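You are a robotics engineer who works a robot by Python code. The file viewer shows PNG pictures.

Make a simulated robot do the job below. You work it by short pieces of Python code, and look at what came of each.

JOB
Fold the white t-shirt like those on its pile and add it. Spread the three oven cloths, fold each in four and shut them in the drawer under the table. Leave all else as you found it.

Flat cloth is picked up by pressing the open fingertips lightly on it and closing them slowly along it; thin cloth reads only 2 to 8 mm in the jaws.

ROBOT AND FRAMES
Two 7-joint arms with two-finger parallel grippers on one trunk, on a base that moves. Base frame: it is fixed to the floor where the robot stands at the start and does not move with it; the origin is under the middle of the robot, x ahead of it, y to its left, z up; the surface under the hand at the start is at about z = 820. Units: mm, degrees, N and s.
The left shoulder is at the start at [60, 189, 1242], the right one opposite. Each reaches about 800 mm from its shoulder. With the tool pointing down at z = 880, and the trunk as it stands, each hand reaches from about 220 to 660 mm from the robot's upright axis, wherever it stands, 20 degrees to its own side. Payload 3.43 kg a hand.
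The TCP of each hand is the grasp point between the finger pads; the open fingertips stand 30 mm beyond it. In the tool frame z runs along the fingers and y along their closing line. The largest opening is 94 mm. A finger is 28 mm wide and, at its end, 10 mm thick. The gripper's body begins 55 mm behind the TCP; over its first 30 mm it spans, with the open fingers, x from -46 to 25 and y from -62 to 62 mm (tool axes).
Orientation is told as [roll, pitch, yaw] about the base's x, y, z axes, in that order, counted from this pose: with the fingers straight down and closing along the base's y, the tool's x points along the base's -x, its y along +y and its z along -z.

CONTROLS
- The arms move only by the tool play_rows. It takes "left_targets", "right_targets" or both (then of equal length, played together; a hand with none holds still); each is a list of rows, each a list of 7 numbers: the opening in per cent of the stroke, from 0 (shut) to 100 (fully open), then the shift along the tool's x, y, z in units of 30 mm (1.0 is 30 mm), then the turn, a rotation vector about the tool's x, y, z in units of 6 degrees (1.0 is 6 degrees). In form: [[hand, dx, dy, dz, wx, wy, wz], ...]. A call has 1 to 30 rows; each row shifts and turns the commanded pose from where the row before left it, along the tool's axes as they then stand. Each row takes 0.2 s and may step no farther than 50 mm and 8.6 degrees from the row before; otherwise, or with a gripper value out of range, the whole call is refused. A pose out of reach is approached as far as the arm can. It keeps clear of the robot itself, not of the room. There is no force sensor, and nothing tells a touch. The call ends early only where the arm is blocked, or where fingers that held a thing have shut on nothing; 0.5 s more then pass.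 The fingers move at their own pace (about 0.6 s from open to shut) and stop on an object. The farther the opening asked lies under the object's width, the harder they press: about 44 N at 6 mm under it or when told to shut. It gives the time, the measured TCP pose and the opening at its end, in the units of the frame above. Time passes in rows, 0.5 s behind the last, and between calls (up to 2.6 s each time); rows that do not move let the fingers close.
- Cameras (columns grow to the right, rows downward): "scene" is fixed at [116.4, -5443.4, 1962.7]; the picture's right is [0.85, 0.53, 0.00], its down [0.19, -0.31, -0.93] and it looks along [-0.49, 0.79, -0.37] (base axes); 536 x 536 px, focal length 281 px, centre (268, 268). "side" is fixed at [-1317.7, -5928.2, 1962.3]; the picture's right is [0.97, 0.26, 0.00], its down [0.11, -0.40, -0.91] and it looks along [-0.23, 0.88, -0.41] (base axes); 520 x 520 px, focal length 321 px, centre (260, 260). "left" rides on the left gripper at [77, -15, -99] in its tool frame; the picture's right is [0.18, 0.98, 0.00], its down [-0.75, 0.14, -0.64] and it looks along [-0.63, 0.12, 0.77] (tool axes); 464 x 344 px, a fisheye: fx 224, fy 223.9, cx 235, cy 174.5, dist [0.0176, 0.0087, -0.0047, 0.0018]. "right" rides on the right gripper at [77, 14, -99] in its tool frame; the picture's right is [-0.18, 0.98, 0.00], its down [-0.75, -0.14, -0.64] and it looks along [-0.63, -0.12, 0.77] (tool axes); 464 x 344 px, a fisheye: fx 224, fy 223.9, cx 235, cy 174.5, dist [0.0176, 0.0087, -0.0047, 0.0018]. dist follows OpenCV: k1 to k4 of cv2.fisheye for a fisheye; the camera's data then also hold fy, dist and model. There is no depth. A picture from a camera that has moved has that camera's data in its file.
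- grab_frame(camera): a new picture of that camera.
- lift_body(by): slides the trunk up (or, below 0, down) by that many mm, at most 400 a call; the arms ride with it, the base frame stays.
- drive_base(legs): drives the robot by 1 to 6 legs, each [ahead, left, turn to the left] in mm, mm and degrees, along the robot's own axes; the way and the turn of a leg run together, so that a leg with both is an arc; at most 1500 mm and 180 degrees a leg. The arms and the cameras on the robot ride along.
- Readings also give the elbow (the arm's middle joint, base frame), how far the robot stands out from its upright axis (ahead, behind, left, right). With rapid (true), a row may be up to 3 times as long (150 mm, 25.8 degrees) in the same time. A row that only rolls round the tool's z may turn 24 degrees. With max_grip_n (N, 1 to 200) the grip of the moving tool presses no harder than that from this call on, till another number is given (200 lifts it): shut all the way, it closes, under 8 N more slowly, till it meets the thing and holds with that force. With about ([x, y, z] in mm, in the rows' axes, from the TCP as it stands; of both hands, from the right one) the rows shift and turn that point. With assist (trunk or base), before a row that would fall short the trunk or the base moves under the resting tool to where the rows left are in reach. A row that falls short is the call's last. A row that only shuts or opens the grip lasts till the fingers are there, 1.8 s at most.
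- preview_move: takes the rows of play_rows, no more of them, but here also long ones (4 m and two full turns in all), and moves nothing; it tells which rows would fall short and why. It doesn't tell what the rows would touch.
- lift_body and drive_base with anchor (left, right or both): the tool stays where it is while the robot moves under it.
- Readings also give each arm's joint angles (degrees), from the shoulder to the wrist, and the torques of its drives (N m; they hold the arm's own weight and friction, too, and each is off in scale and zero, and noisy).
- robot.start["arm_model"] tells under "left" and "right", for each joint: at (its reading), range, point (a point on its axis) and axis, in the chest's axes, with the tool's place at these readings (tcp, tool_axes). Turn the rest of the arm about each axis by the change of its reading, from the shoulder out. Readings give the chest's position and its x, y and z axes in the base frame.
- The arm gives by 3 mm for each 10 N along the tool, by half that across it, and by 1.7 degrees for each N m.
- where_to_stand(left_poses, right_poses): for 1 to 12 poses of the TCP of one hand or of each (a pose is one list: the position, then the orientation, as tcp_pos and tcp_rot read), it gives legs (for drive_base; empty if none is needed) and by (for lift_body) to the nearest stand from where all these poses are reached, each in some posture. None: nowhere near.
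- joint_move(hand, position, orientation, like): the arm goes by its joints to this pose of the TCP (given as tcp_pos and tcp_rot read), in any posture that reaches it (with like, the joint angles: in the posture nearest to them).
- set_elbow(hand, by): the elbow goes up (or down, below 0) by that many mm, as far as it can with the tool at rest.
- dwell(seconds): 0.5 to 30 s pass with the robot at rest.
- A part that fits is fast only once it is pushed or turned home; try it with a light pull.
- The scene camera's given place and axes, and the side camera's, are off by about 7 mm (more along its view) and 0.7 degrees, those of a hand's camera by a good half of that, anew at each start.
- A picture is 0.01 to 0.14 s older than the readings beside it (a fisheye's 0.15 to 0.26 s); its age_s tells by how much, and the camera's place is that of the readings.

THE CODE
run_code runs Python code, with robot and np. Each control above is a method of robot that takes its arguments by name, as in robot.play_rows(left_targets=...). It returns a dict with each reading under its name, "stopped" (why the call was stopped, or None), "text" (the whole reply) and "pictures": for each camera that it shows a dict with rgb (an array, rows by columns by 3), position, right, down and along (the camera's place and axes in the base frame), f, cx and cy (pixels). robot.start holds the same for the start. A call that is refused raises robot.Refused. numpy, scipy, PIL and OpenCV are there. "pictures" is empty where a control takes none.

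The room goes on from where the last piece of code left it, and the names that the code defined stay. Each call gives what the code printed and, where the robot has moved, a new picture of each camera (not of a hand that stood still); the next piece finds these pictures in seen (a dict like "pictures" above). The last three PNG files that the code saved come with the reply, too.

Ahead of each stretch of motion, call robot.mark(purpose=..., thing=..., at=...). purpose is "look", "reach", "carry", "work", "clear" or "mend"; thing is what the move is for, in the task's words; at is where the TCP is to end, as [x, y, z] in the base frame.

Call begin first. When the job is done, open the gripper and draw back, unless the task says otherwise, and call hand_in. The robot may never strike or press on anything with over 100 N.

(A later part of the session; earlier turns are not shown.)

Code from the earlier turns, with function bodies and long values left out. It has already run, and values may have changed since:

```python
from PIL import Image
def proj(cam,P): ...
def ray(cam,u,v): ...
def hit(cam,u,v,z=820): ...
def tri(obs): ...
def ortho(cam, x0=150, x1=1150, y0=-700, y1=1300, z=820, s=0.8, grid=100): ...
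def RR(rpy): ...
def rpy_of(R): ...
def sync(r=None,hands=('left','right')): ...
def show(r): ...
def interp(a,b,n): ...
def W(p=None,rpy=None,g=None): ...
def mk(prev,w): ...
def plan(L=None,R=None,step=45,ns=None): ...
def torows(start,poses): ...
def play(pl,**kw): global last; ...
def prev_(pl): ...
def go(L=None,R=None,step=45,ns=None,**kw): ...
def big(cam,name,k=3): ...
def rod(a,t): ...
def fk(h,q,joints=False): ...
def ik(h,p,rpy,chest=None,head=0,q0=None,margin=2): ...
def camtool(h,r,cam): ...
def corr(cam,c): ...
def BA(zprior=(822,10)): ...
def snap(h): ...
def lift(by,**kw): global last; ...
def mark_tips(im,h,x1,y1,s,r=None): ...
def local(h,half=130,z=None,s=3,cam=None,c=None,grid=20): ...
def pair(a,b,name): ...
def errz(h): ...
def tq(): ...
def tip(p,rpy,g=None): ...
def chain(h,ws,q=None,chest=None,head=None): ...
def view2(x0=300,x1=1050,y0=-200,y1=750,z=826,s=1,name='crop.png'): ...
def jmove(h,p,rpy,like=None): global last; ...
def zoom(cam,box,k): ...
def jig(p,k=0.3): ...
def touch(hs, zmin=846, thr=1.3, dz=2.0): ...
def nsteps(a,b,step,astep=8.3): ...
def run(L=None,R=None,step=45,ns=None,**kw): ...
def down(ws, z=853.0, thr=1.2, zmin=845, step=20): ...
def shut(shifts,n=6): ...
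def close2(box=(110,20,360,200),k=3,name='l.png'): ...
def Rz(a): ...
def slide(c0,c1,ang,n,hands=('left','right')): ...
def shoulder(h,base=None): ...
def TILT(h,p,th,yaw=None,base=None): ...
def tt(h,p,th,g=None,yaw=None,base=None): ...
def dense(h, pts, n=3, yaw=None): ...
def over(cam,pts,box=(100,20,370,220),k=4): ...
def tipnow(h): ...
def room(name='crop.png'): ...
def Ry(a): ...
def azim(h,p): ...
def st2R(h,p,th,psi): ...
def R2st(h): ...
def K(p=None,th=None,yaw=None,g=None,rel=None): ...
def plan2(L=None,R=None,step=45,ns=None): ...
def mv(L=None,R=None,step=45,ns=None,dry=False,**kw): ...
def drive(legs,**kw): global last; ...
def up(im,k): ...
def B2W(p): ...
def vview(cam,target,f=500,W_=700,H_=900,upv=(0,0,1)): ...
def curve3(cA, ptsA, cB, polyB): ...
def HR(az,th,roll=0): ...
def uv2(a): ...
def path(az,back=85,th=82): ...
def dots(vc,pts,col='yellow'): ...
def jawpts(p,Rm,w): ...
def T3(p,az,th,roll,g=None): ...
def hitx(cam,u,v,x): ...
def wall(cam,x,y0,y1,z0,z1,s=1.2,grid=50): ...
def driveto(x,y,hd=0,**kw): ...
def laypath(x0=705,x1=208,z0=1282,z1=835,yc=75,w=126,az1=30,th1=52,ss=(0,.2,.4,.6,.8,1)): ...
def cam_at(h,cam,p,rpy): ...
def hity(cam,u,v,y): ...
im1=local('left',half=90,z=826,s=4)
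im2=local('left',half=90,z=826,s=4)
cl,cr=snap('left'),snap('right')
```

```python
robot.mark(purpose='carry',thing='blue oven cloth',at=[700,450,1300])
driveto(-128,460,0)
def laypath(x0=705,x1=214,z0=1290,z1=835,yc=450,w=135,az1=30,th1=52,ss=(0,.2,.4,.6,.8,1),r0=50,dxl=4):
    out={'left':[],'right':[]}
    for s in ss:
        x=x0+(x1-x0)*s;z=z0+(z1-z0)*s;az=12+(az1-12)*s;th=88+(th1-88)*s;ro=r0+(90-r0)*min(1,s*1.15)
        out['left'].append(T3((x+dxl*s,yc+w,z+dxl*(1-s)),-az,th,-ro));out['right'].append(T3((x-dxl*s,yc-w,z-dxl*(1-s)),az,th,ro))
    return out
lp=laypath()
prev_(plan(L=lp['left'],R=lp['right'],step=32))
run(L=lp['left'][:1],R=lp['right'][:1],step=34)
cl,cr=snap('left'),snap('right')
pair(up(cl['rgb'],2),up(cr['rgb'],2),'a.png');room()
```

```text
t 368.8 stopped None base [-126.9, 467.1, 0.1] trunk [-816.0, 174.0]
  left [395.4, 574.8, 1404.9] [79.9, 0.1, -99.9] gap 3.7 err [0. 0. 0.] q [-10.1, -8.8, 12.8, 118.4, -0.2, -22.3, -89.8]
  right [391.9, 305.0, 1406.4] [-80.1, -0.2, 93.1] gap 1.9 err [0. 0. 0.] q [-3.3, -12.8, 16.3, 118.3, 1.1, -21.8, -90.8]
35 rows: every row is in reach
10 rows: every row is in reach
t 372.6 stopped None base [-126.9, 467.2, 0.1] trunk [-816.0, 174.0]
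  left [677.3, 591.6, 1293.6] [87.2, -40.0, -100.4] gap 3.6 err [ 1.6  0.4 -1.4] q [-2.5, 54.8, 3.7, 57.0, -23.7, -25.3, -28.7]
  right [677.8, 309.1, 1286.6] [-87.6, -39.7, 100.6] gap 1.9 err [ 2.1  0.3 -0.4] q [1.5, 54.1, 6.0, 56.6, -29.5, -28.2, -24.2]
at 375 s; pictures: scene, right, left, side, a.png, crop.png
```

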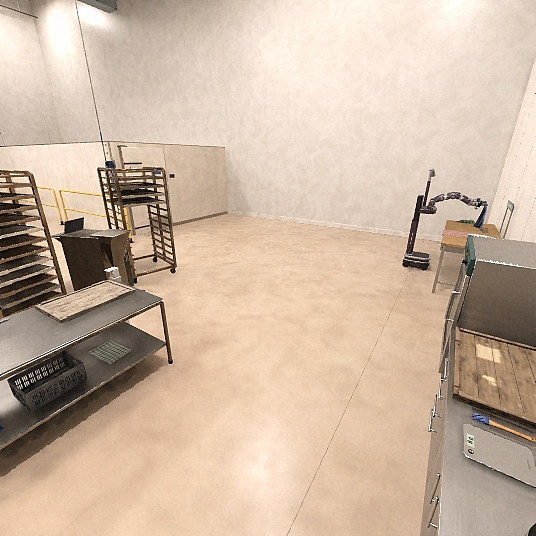

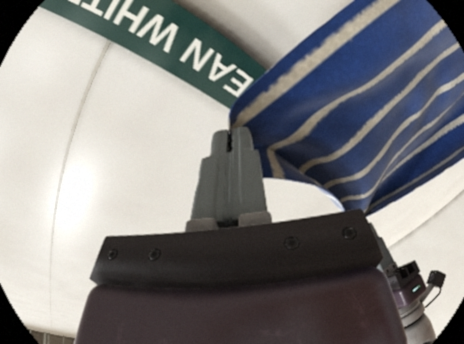

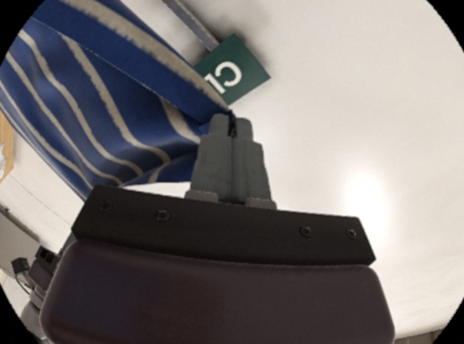

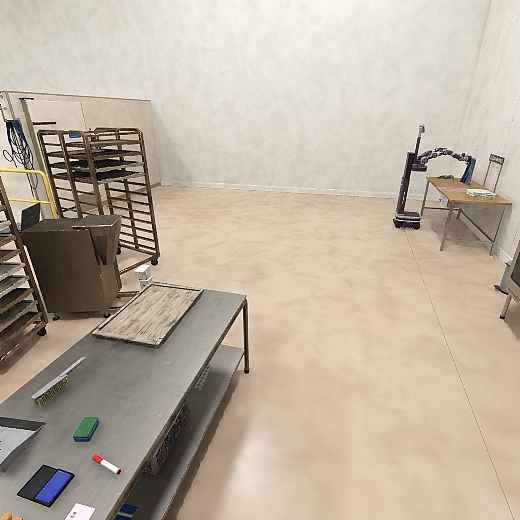

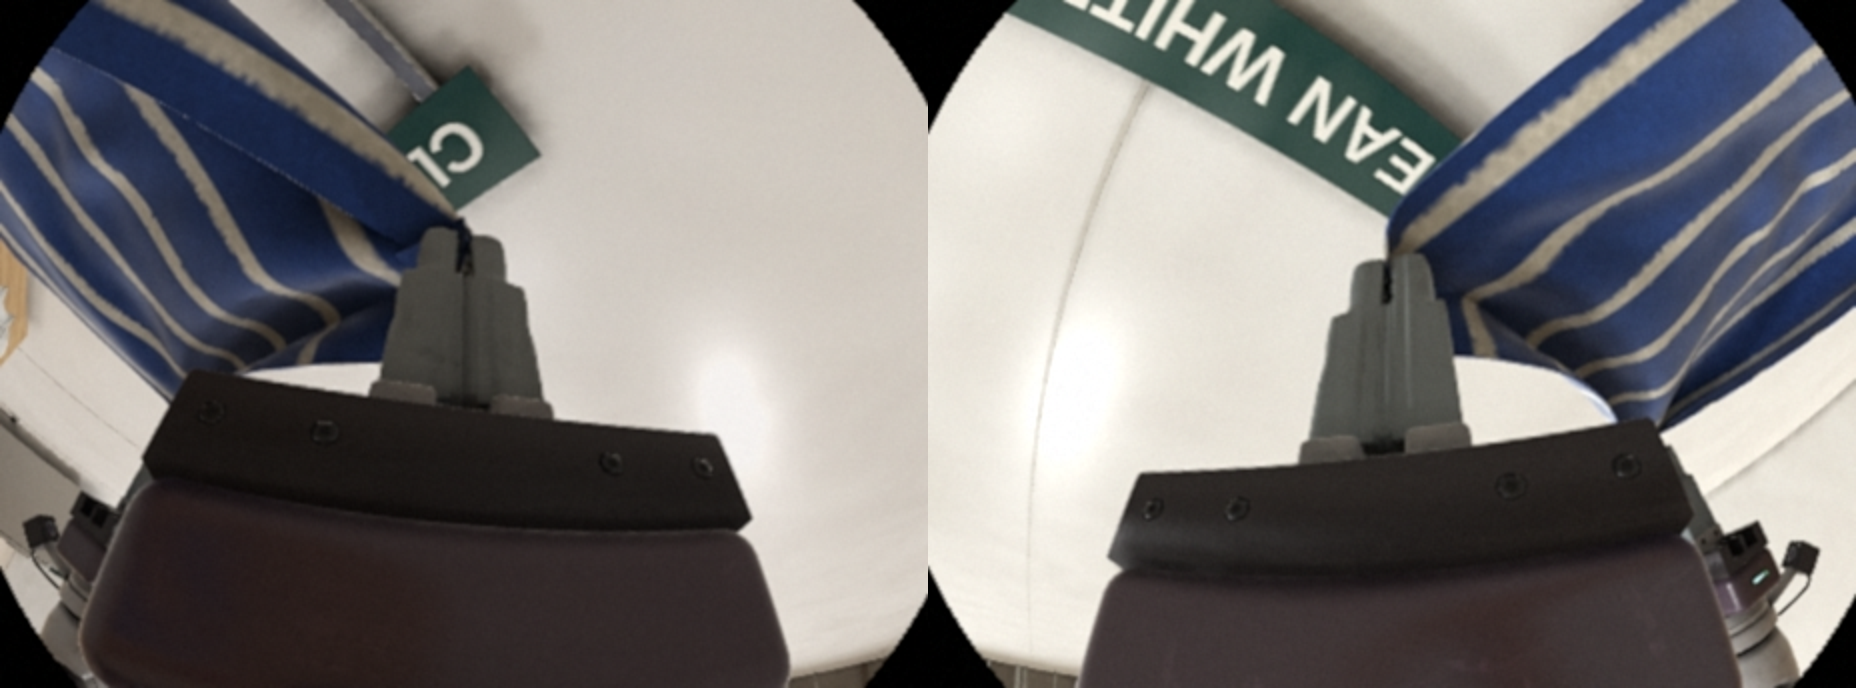

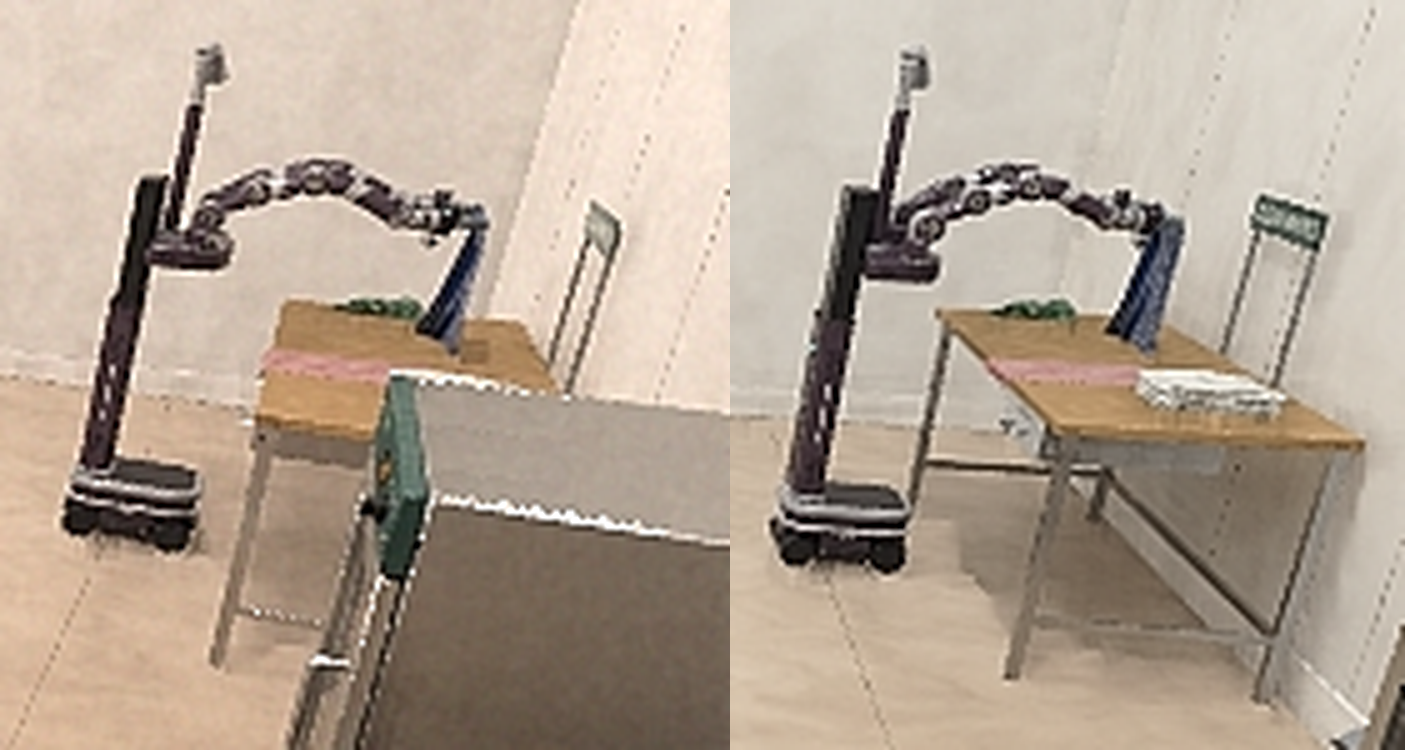

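```python
robot.mark(purpose='work',thing='blue oven cloth',at=[660,450,1295])
L=[T3((662,594,1297),-42,72,-90)];R=[T3((668,306,1290),28,80,85)]
chain('left',L);chain('right',R)
run(L=L,R=R,step=30)
cl,cr=snap('left'),snap('right')
pair(up(cl['rgb'],2),up(cr['rgb'],2),'a.png');room()
```

```text
left [ 641.  613. 1306.] [  72.   -0. -132.] 0.0 [   9.   65.   -8.   40. -107.  -51.    6.]
right [ 642.  292. 1295.] [-80.  -5. 117.] 0.0 [  9.  52.   2.  60. -75. -37. -21.]
7 rows: every row is in reach
t 378.0 stopped None base [-126.9, 467.2, 0.1] trunk [-816.0, 174.0]
  left [640.6, 613.5, 1306.0] [72.2, -0.3, -132.0] gap 3.6 err [-0.2  0.4 -0.3] q [8.7, 65.6, -10.5, 42.3, -106.9, -50.7, 5.1]
  right [642.5, 292.2, 1295.5] [-79.8, -5.2, 117.3] gap 1.9 err [0.6 0.1 0.3] q [9.1, 51.5, 1.8, 60.2, -75.5, -37.8, -20.4]
at 380 s; pictures: scene, right, left, side, a.png, crop.png
```

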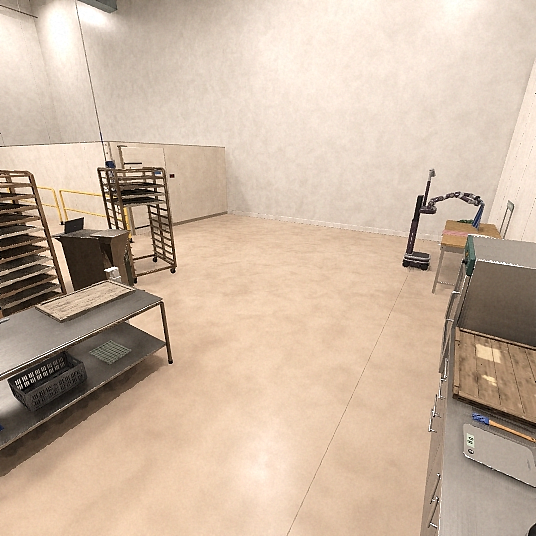

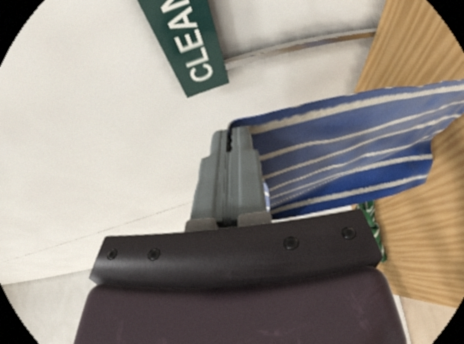

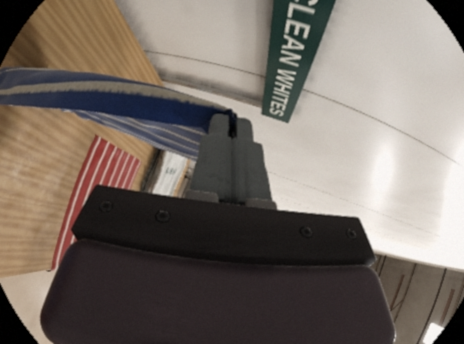

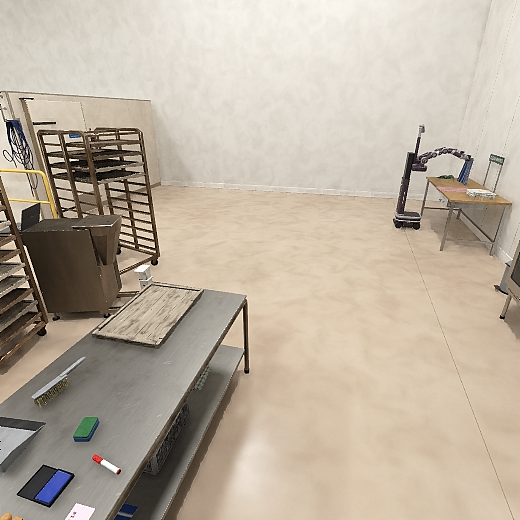

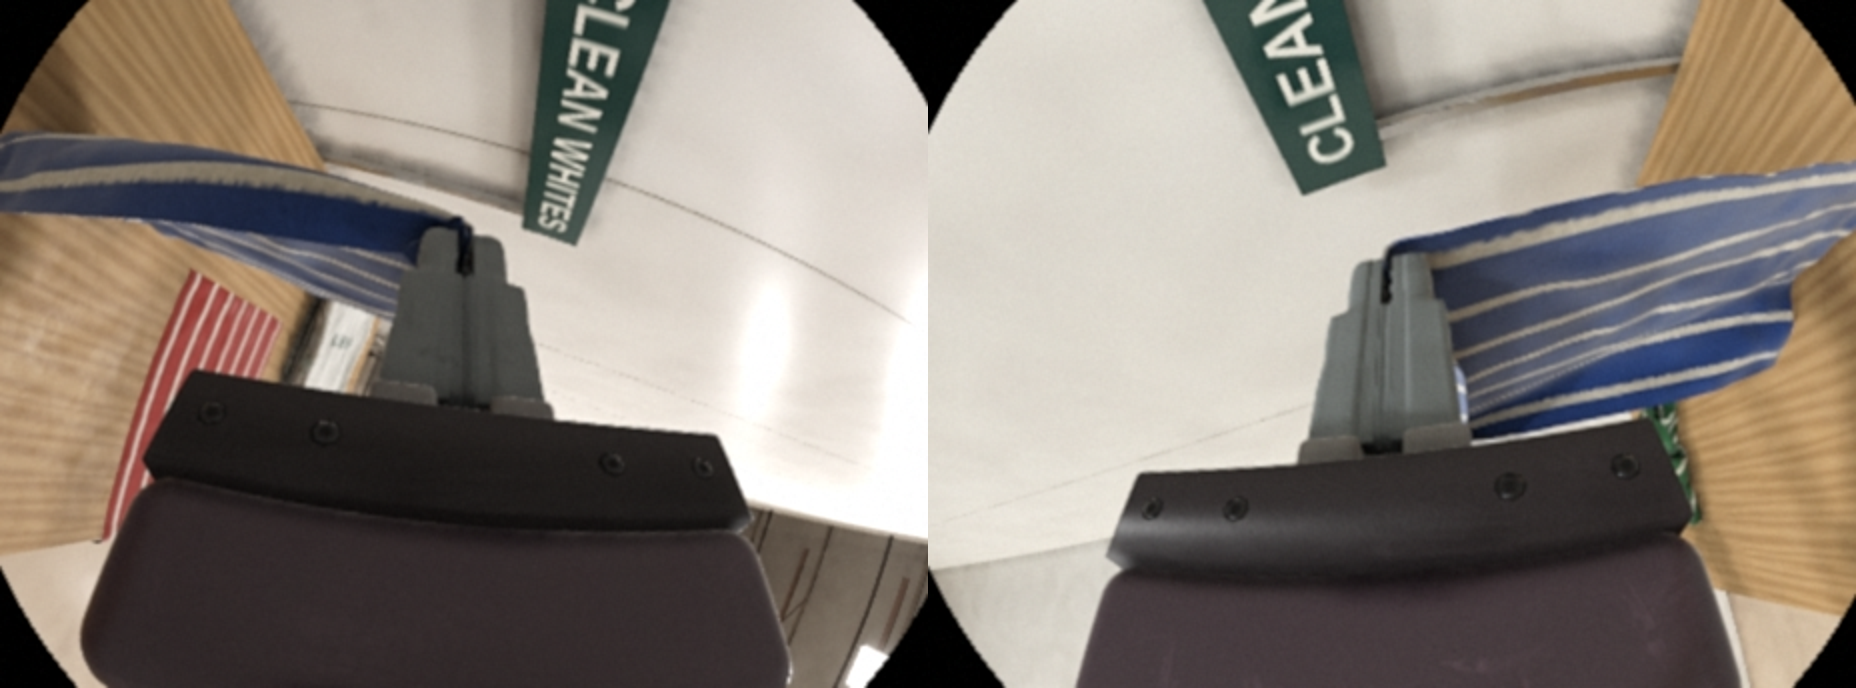

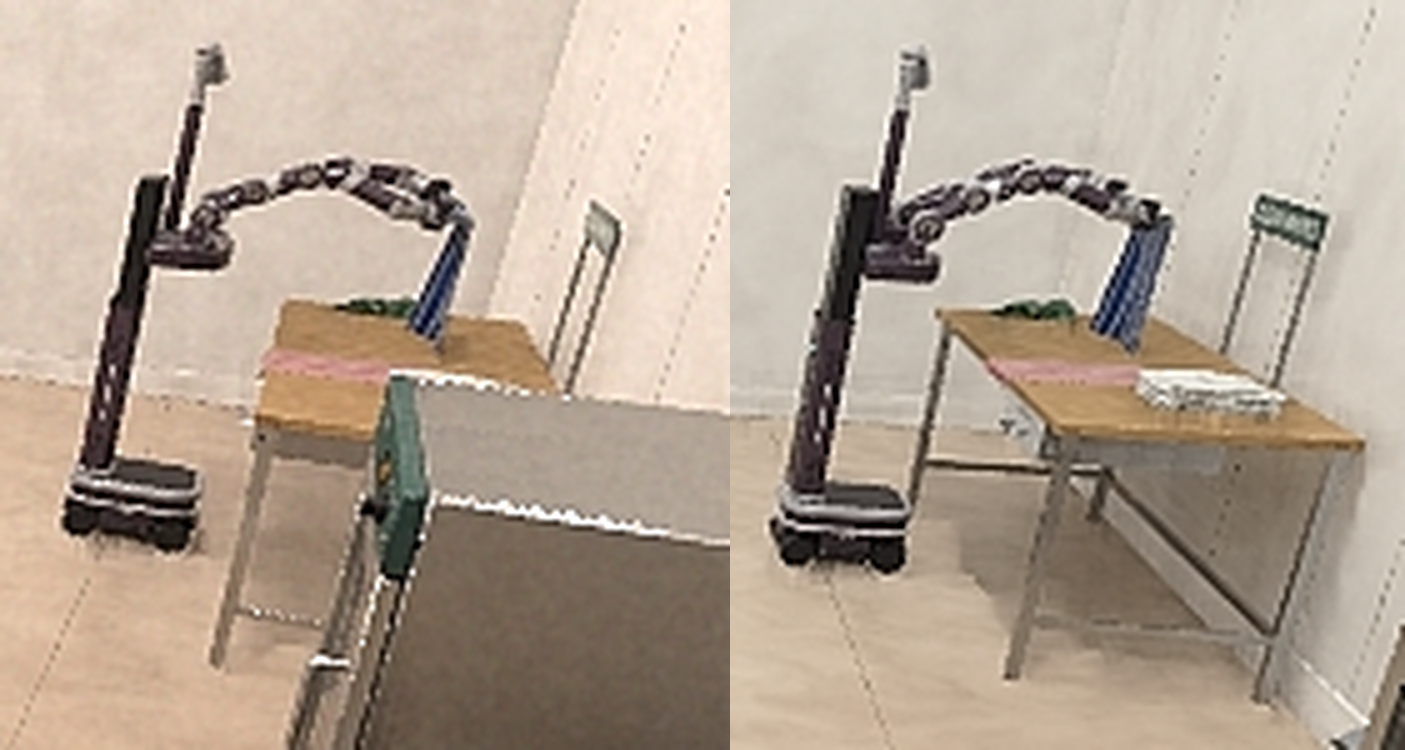

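```python
v=vview(cr,(660,520,900),f=700,W_=900,H_=800,upv=(0,0,1))
Image.fromarray(v['rgb']).save('a.png')
for z in (840,855):
    print(z,[np.round(hit(cr,(a-928)/2,b/2,z))[:2].tolist() for a,b in[(1752,373),(1776,354),(1791,315),(1792,283),(1808,266),(1853,231)]])
ortho(cr,500,800,350,700,z=845,s=2.5,grid=50).save('b.png')
```

```text
840 [[625.0, 747.0], [628.0, 679.0], [658.0, 617.0], [687.0, 587.0], [689.0, 550.0], [681.0, 468.0]]
855 [[624.0, 728.0], [627.0, 662.0], [655.0, 603.0], [684.0, 574.0], [685.0, 537.0], [678.0, 458.0]]
at 380 s; pictures: a.png, b.png
```

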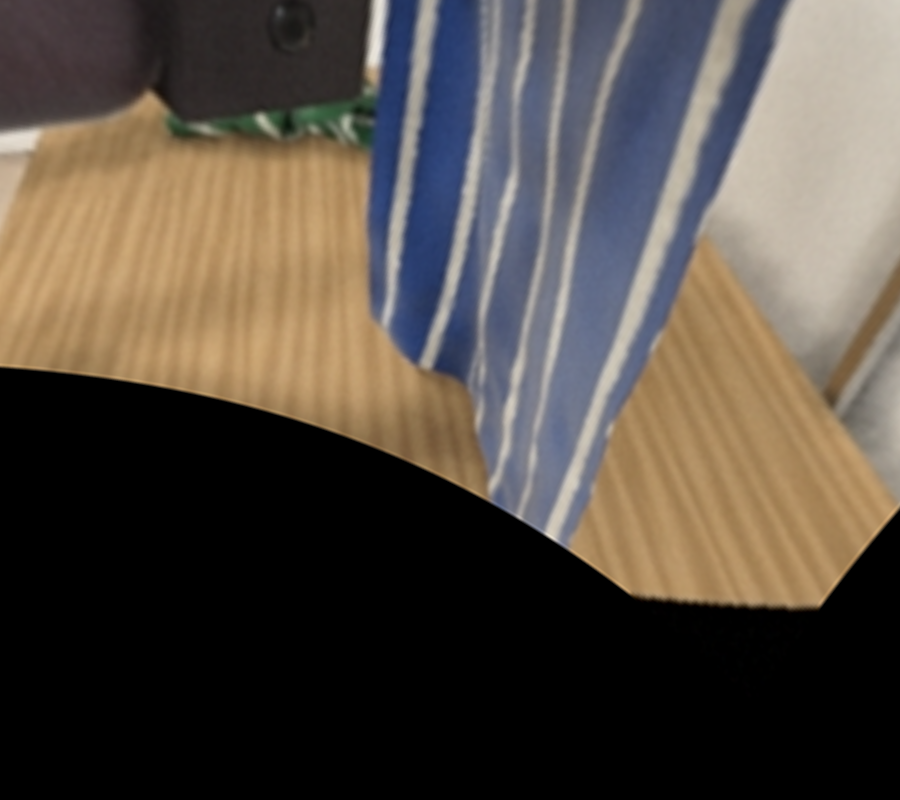

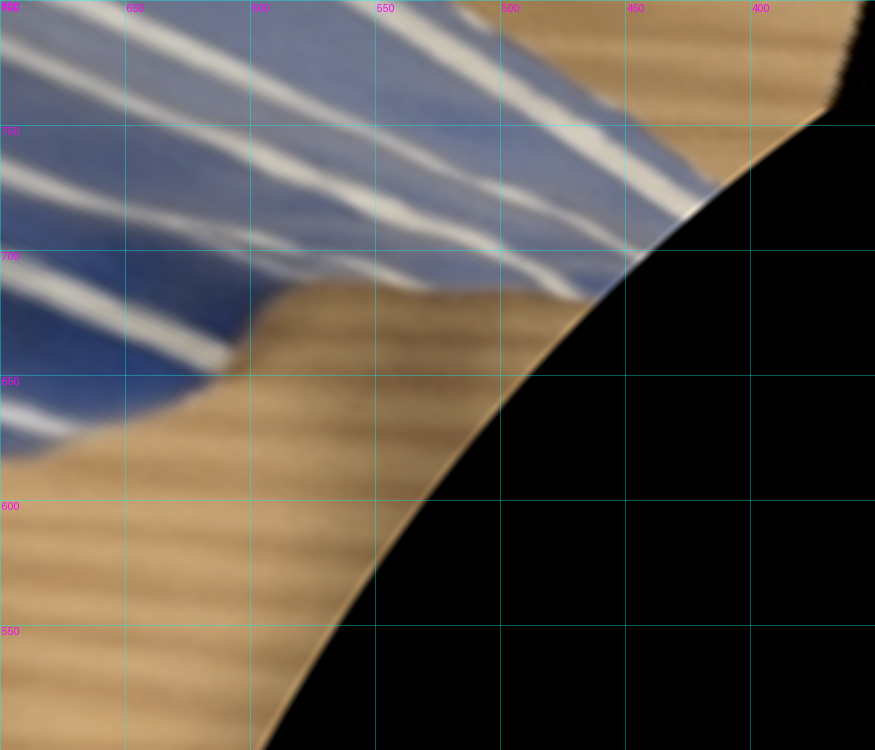

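```python
def lay2(L0,R0,L1,R1,ss):
    f=lambda a,b,s:T3(np.array(a[0])*(1-s)+np.array(b[0])*s,*[a[i]*(1-s)+b[i]*s for i in(1,2,3)])
    return [f(L0,L1,s) for s in ss],[f(R0,R1,s) for s in ss]
L,R=lay2(((690,593,1292),-38,76,-90),((696,307,1286),28,80,87),((219,593,836),-36,52,-90),((210,307,835),32,52,90),(0,.2,.4,.6,.8,1))
chain('left',L)
robot.mark(purpose='work',thing='blue oven cloth',at=[214,450,835])
run(L=L,R=R,step=[15,32,32,32,32,28])
cl,cr=view2(100,800,200,720,z=824,s=1.3,name='b.png')
pair(up(cl['rgb'],2),up(cr['rgb'],2),'a.png');room()
```

```text
left [ 667.  611. 1299.] [  76.   -0. -128.] 0.0 [   8.   75.  -12.   31. -106.  -46.    9.]
left [ 573.  610. 1210.] [  71.    0. -128.] 0.0 [  9.  43.  14.  72. -77. -45. -37.]
left [ 480.  610. 1122.] [  66.   -0. -127.] 0.0 [ 10.  32.  30.  89. -62. -49. -62.]
left [ 386.  609. 1033.] [  62.    0. -127.] 0.0 [ 11.  30.  44.  98. -52. -56. -83.]
left [293. 608. 944.] [  57.   -0. -126.] 0.0 [  14.   37.   57.   99.  -45.  -65. -100.]
left [200. 607. 854.] [  52.   -0. -126.] 0.0 [  19.   52.   67.   90.  -43.  -72. -115.]
27 rows: every row is in reach
t 386.3 stopped None base [-126.9, 467.2, 0.1] trunk [-816.0, 174.0]
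  left [199.9, 606.7, 854.8] [52.0, -0.4, -126.1] gap 3.5 err [ 0.  -0.2  0.3] q [18.5, 63.6, 50.1, 101.7, -41.7, -76.2, -118.9]
  right [191.6, 294.1, 852.8] [-51.9, 0.1, 121.8] gap 1.9 err [ 1.6 -0.4 -0.7] q [30.1, 59.2, 58.7, 96.0, -46.6, -72.4, -121.1]
at 386 s; pictures: scene, right, left, side, b.png, a.png, crop.png
```

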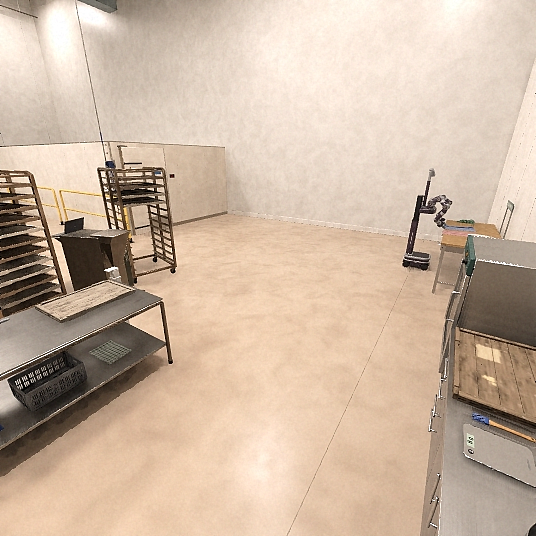

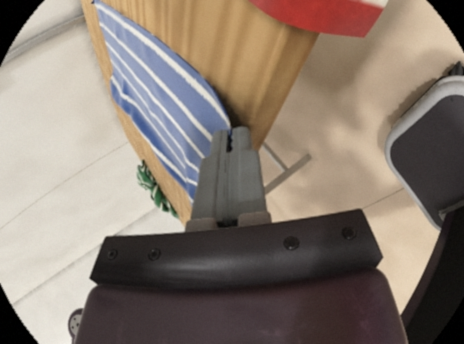

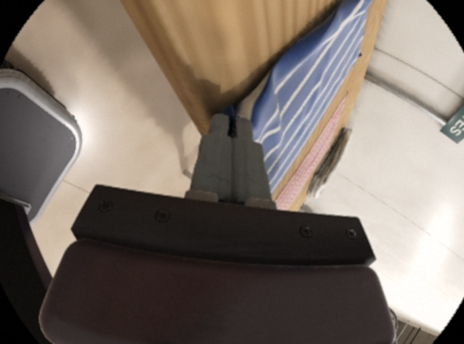

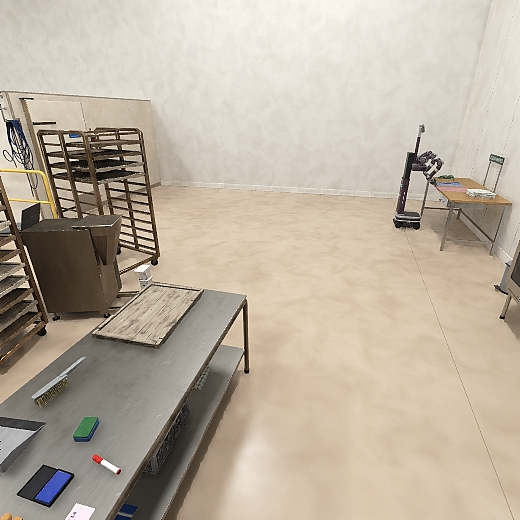

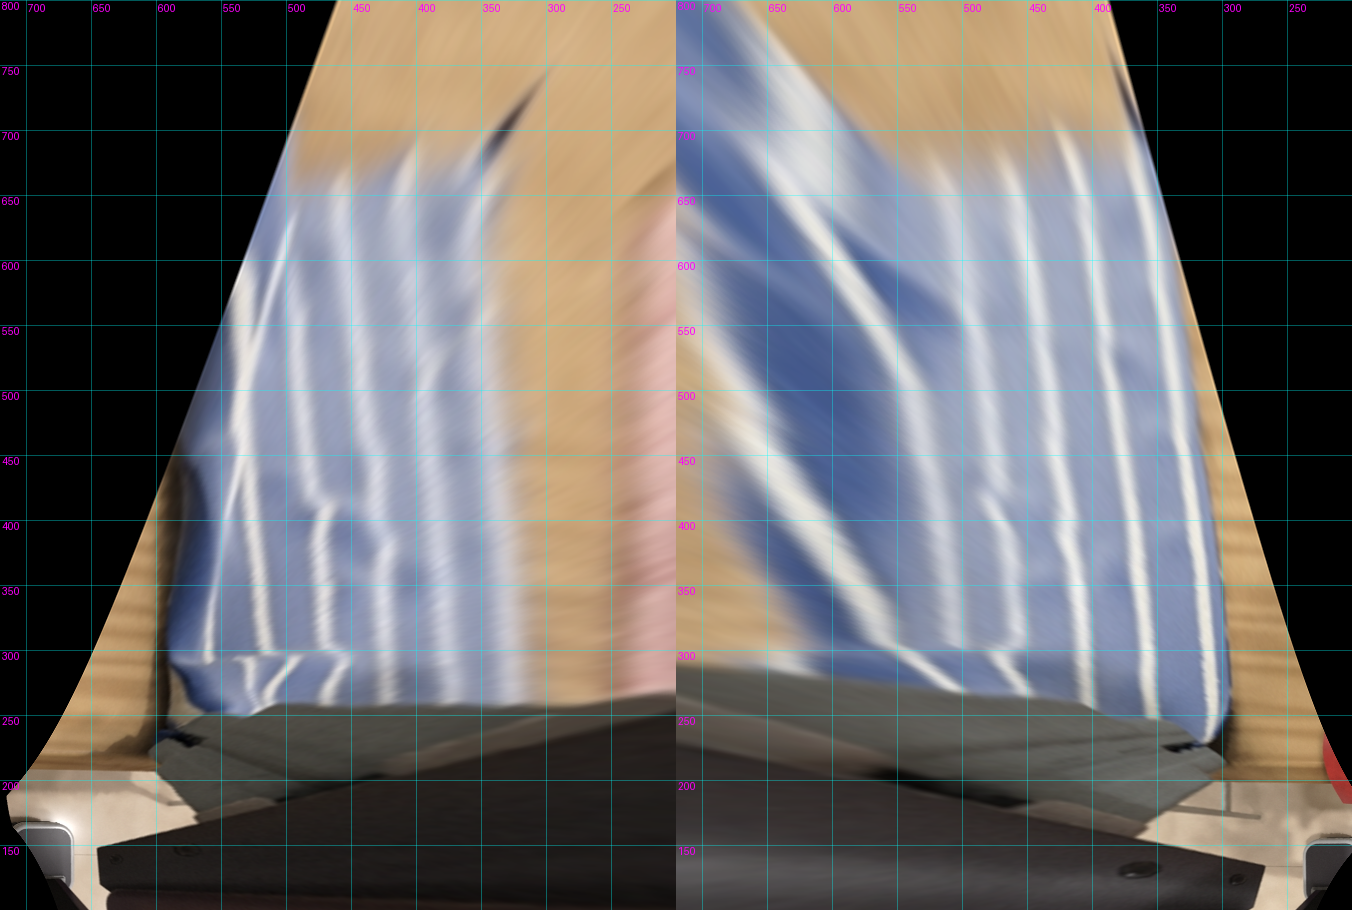

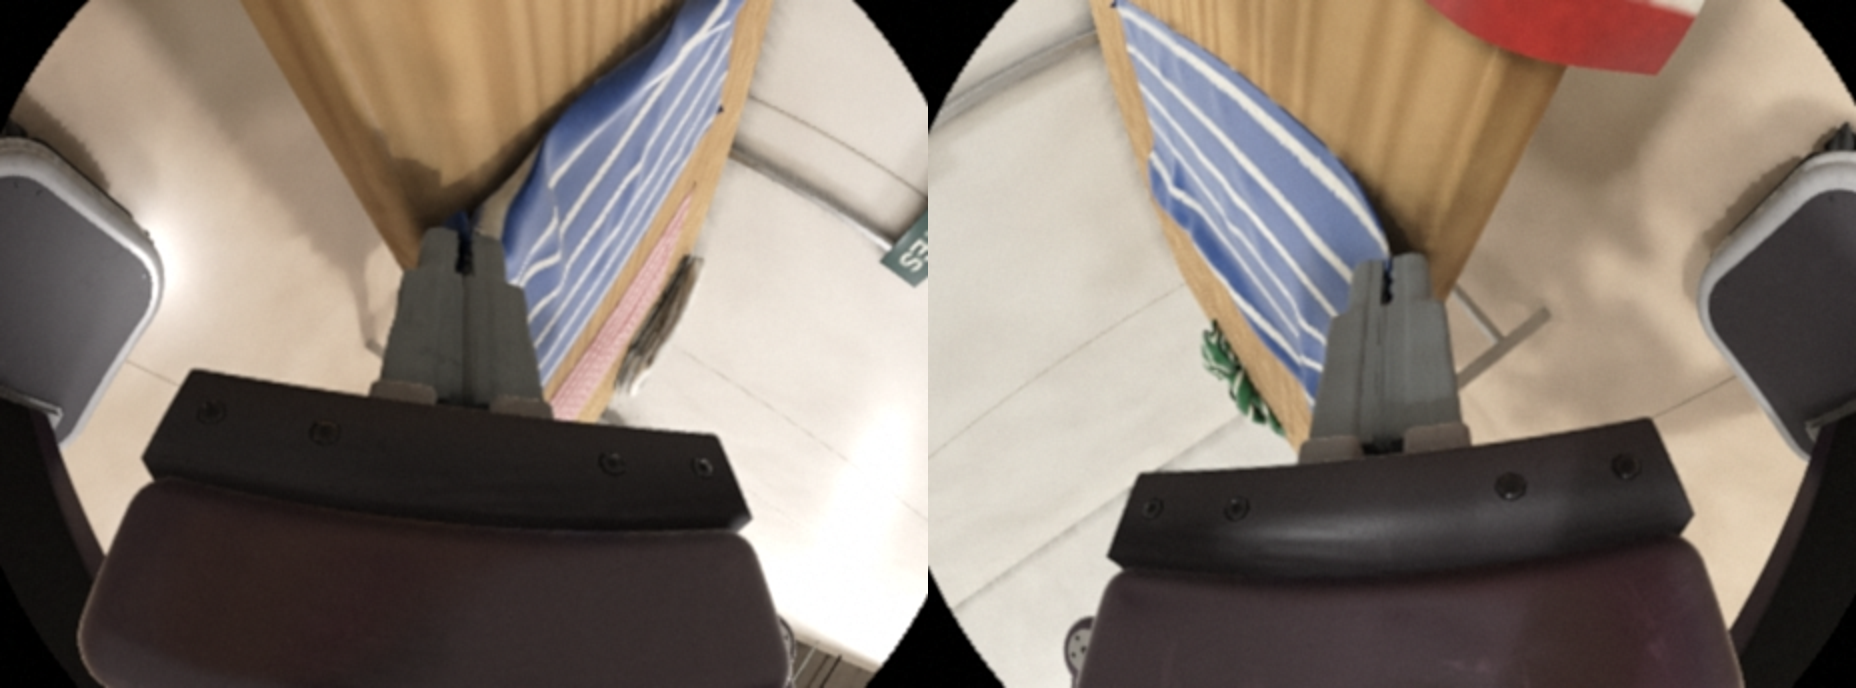

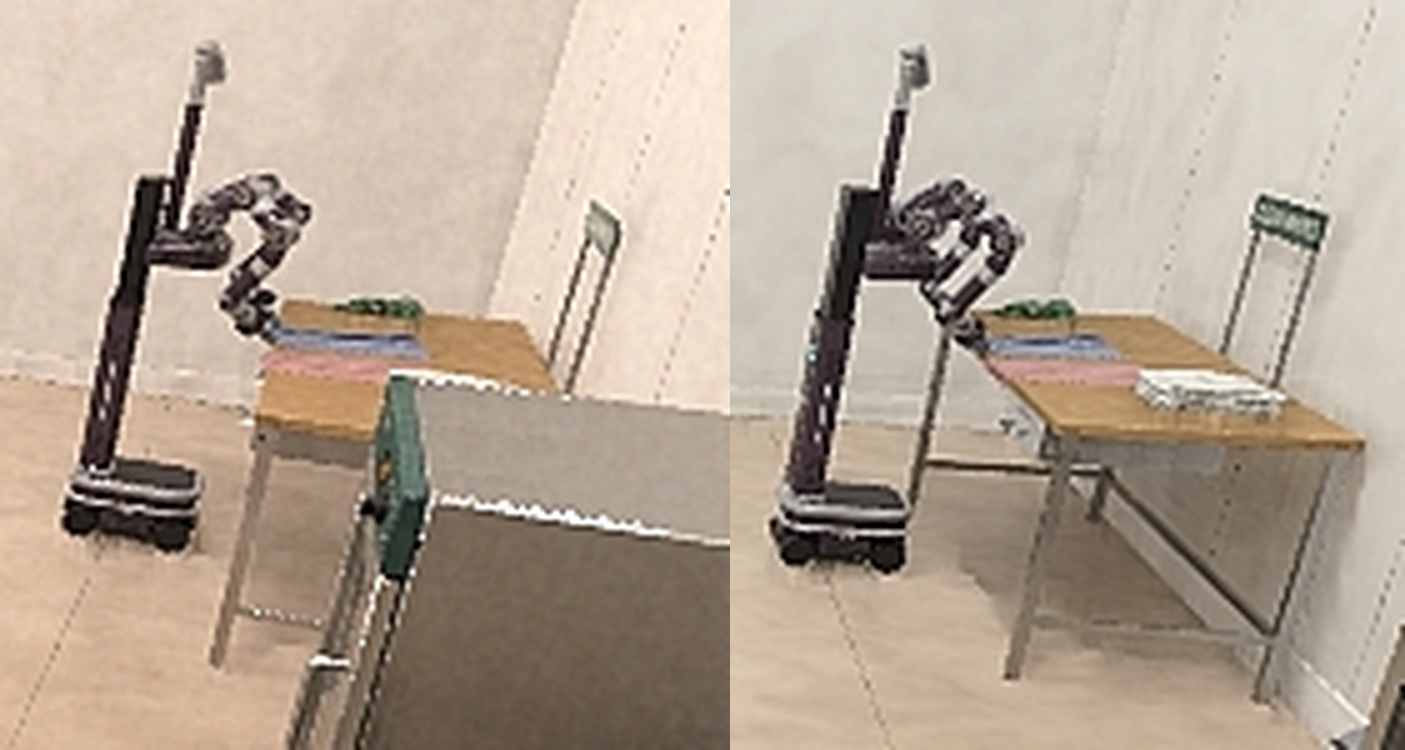

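```python
robot.mark(purpose='mend',thing='blue oven cloth',at=[190,610,854])
run(L=[T3((203,596,836),-34,50,-90,0),T3((202,597,836),-34,50,-90,55)],step=12,ns=[2,4])
cl,cr=view2(100,800,200,720,z=824,s=1.3,name='b.png')
pair(zoom(cl,(130,0,400,230),4),up(cr['rgb'],2),'a.png')
```

```text
6 rows: every row is in reach
t 387.8 stopped None base [-126.9, 467.2, 0.1] trunk [-816.0, 174.0]
  left [182.6, 609.3, 855.4] [49.9, -0.2, -124.2] gap 51.5 err [-0.3 -0.6  0.1] q [18.8, 62.9, 52.3, 103.7, -39.0, -77.5, -120.8]
  right [191.5, 294.2, 852.9] [-51.9, 0.1, 121.8] gap 1.9 err [ 1.5 -0.3 -0.6] q [30.1, 59.1, 58.7, 96.0, -46.6, -72.4, -121.1]
at 388 s; pictures: scene, left, side, b.png
```

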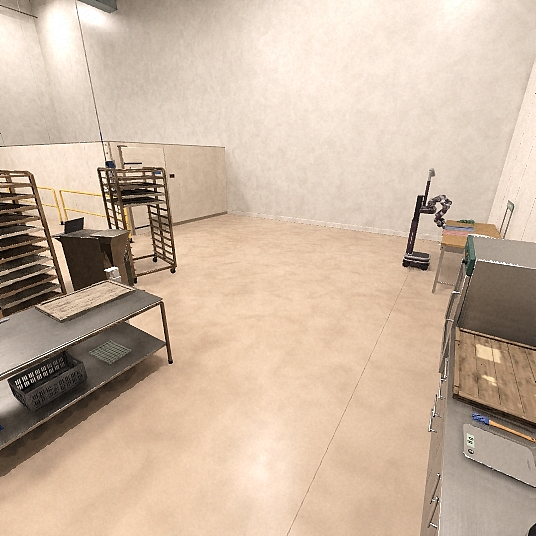

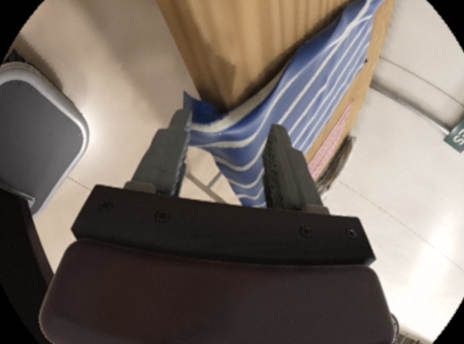

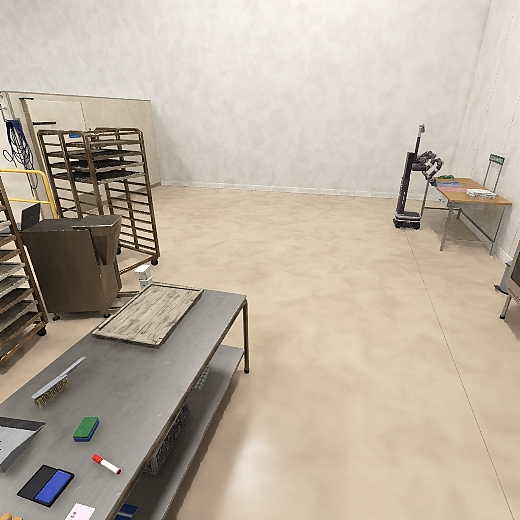

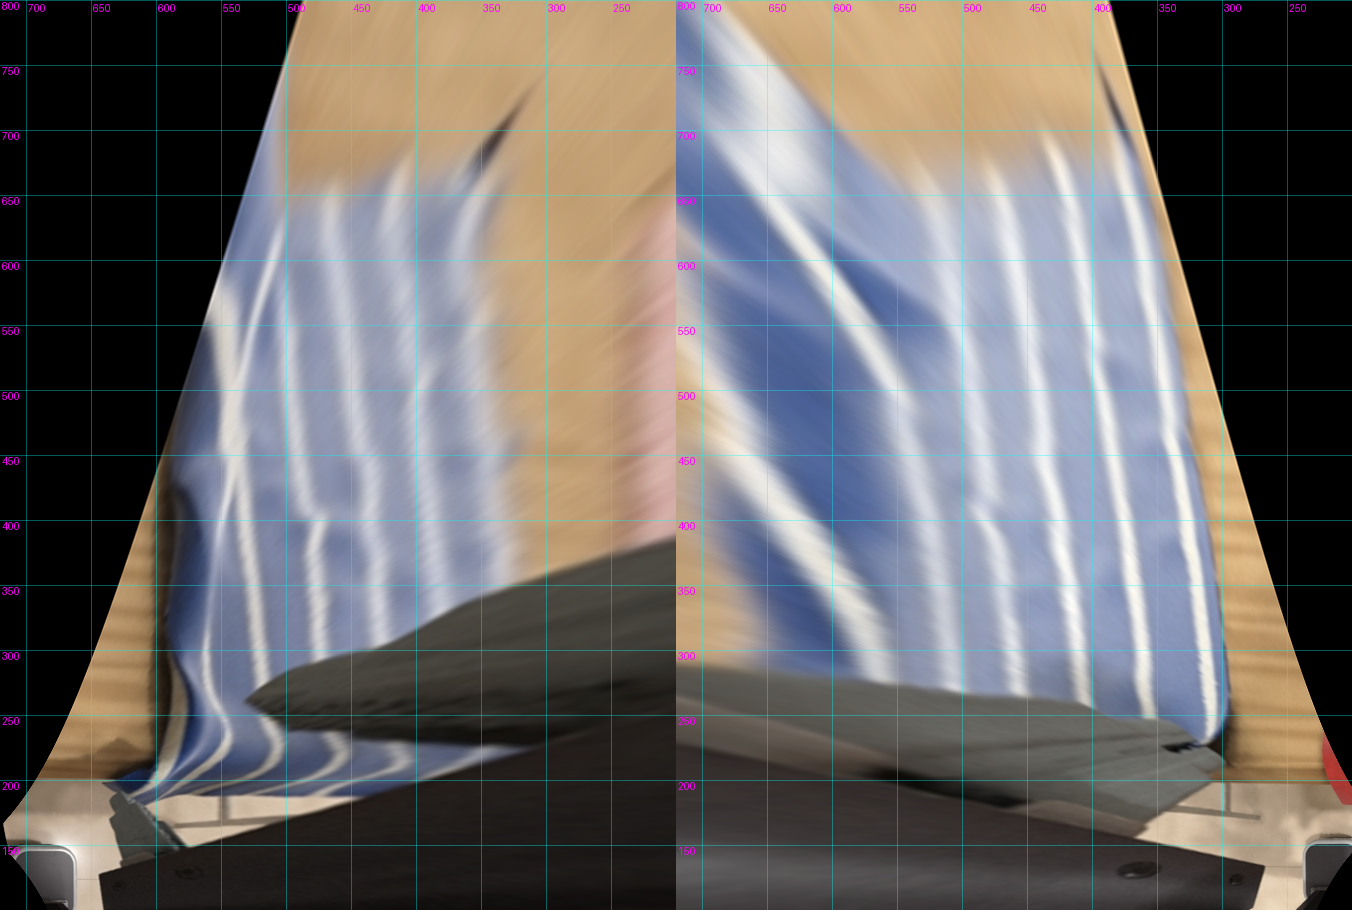

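```python
cl,cr=snap('left'),snap('right')
zoom(cl,(130,0,400,230),5).save('c1.png')
vview(cl,(210,600,820),f=700,W_=1000,H_=800)['rgb'];v=vview(cl,(210,600,820),f=700,W_=1000,H_=800);Image.fromarray(v['rgb']).save('c2.png')
print(cl['position'],tipnow('left'))
for y in(600,610,620,630): print(y,np.round(hity(cl,184,92,y)))
```

```text
[155.598762   719.12494068 911.94910736] [202. 597. 836.]
600 [213. 600. 776.]
610 [209. 610. 788.]
620 [204. 620. 799.]
630 [199. 630. 810.]
at 388 s; pictures: c1.png, c2.png
```

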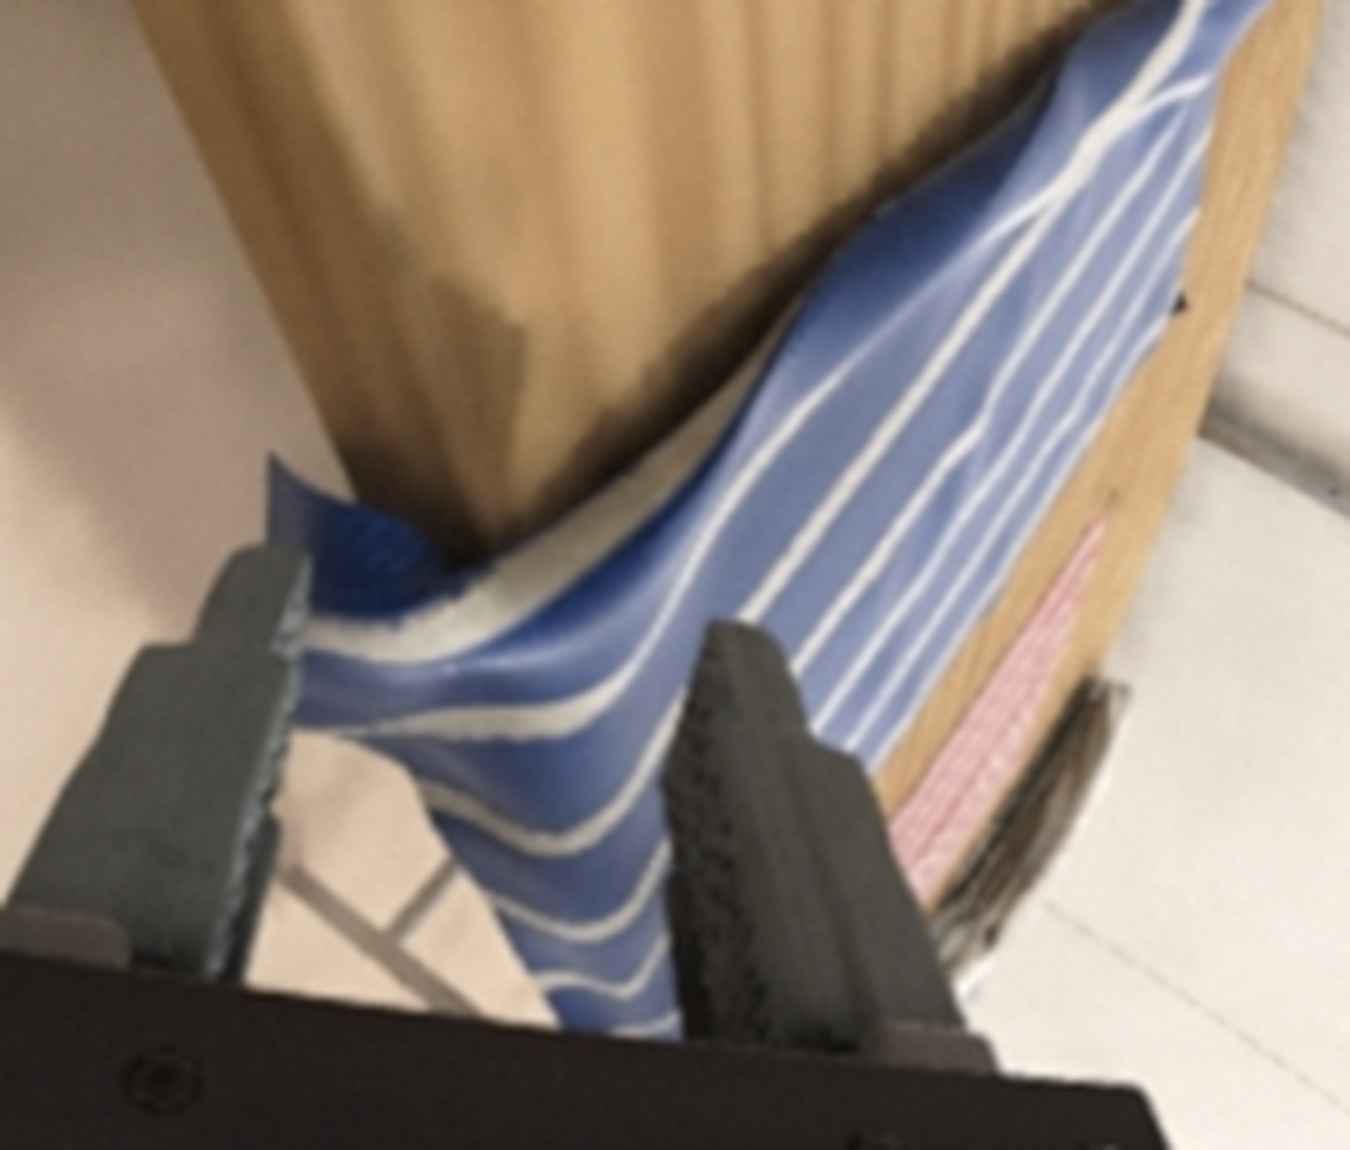

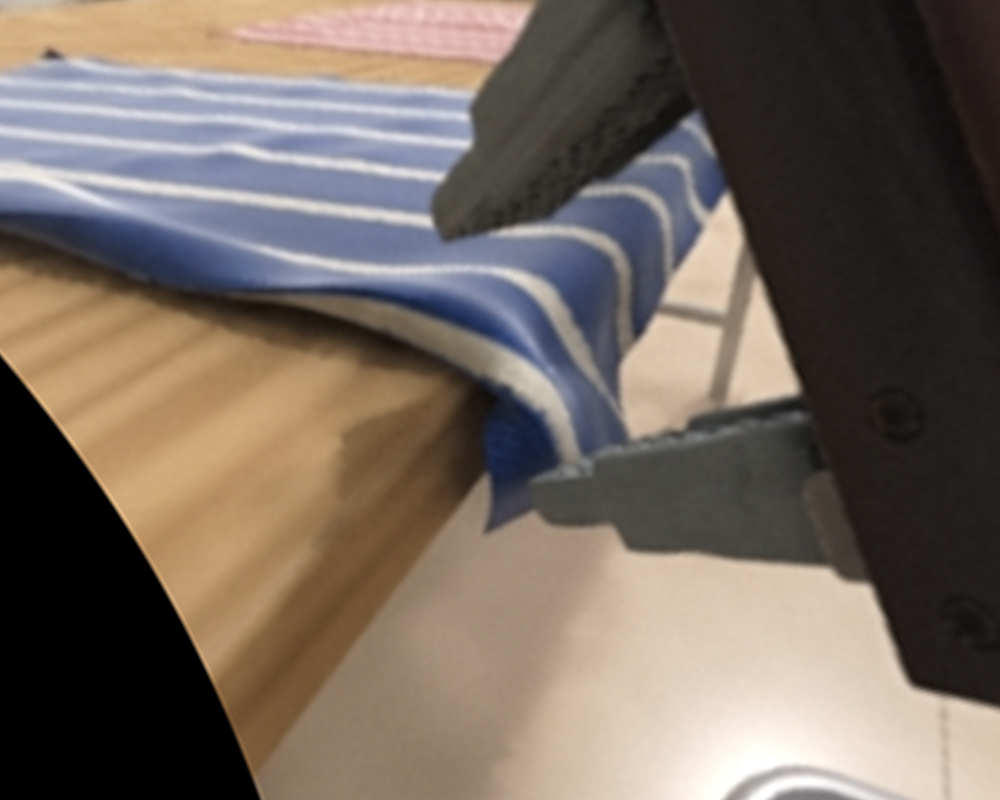

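```python
robot.mark(purpose='clear',thing='blue oven cloth',at=[330,340,1050])
run(R=[T3((207,306,835),32,52,90,50)],ns=[4])
run(L=[T3((198,599,868),-28,38,-90,40),T3((280,600,965),-8,15,-90,25),tip((345,590,1010),[0,0,-90],25)],
    R=[T3((202,298,868),28,38,90,45),T3((280,320,965),8,15,90,25),tip((345,370,1010),[0,0,90],25)],step=40)
robot.mark(purpose='mend',thing='blue oven cloth',at=[570,560,1040])
driveto(90,470,0)
cl,cr=view2(120,800,180,730,z=824,s=1.3,name='b.png')
pair(up(cl['rgb'],2),up(cr['rgb'],2),'a.png')
```

```text
4 rows: every row is in reach
t 389.7 stopped None base [-126.9, 467.2, 0.1] trunk [-816.0, 174.0]
  left [182.7, 609.2, 855.3] [49.9, -0.2, -124.2] gap 51.5 err [-0.2 -0.7  0. ] q [18.8, 62.9, 52.3, 103.7, -39.0, -77.5, -120.8]
  right [188.2, 292.2, 853.0] [-52.0, -0.1, 122.0] gap 46.9 err [ 1.2 -1.3 -0.5] q [31.8, 59.2, 58.8, 96.0, -48.1, -71.8, -121.8]
9 rows: left hand would fall short: row 2, 8, 9 (row 2: the arm would meet the robot's body; short by 9.0 mm and 3.0 degrees; another posture of the arm reaches the last pose; with assist the robot looks for a place from which the rows are in reach)
Traceback (most recent call last):
  File "code106", line 3, in <module>
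    run(L=[T3((198,599,868),-28,38,-90,40),T3((280,600,965),-8,15,-90,25),tip((345,590,1010),[0,0,-90],25)],
    ~~~^^^^^^^^^^^^^^^^^^^^^^^^^^^^^^^^^^^^^^^^^^^^^^^^^^^^^^^^^^^^^^^^^^^^^^^^^^^^^^^^^^^^^^^^^^^^^^^^^^^^^
  File "code27", line 8, in run
    if 'every row' not in r['text']: raise RuntimeError('not in reach')
                                     ^^^^^^^^^^^^^^^^^^^^^^^^^^^^^^^^^^
RuntimeError: not in reach
at 390 s; pictures: scene, right, side
```

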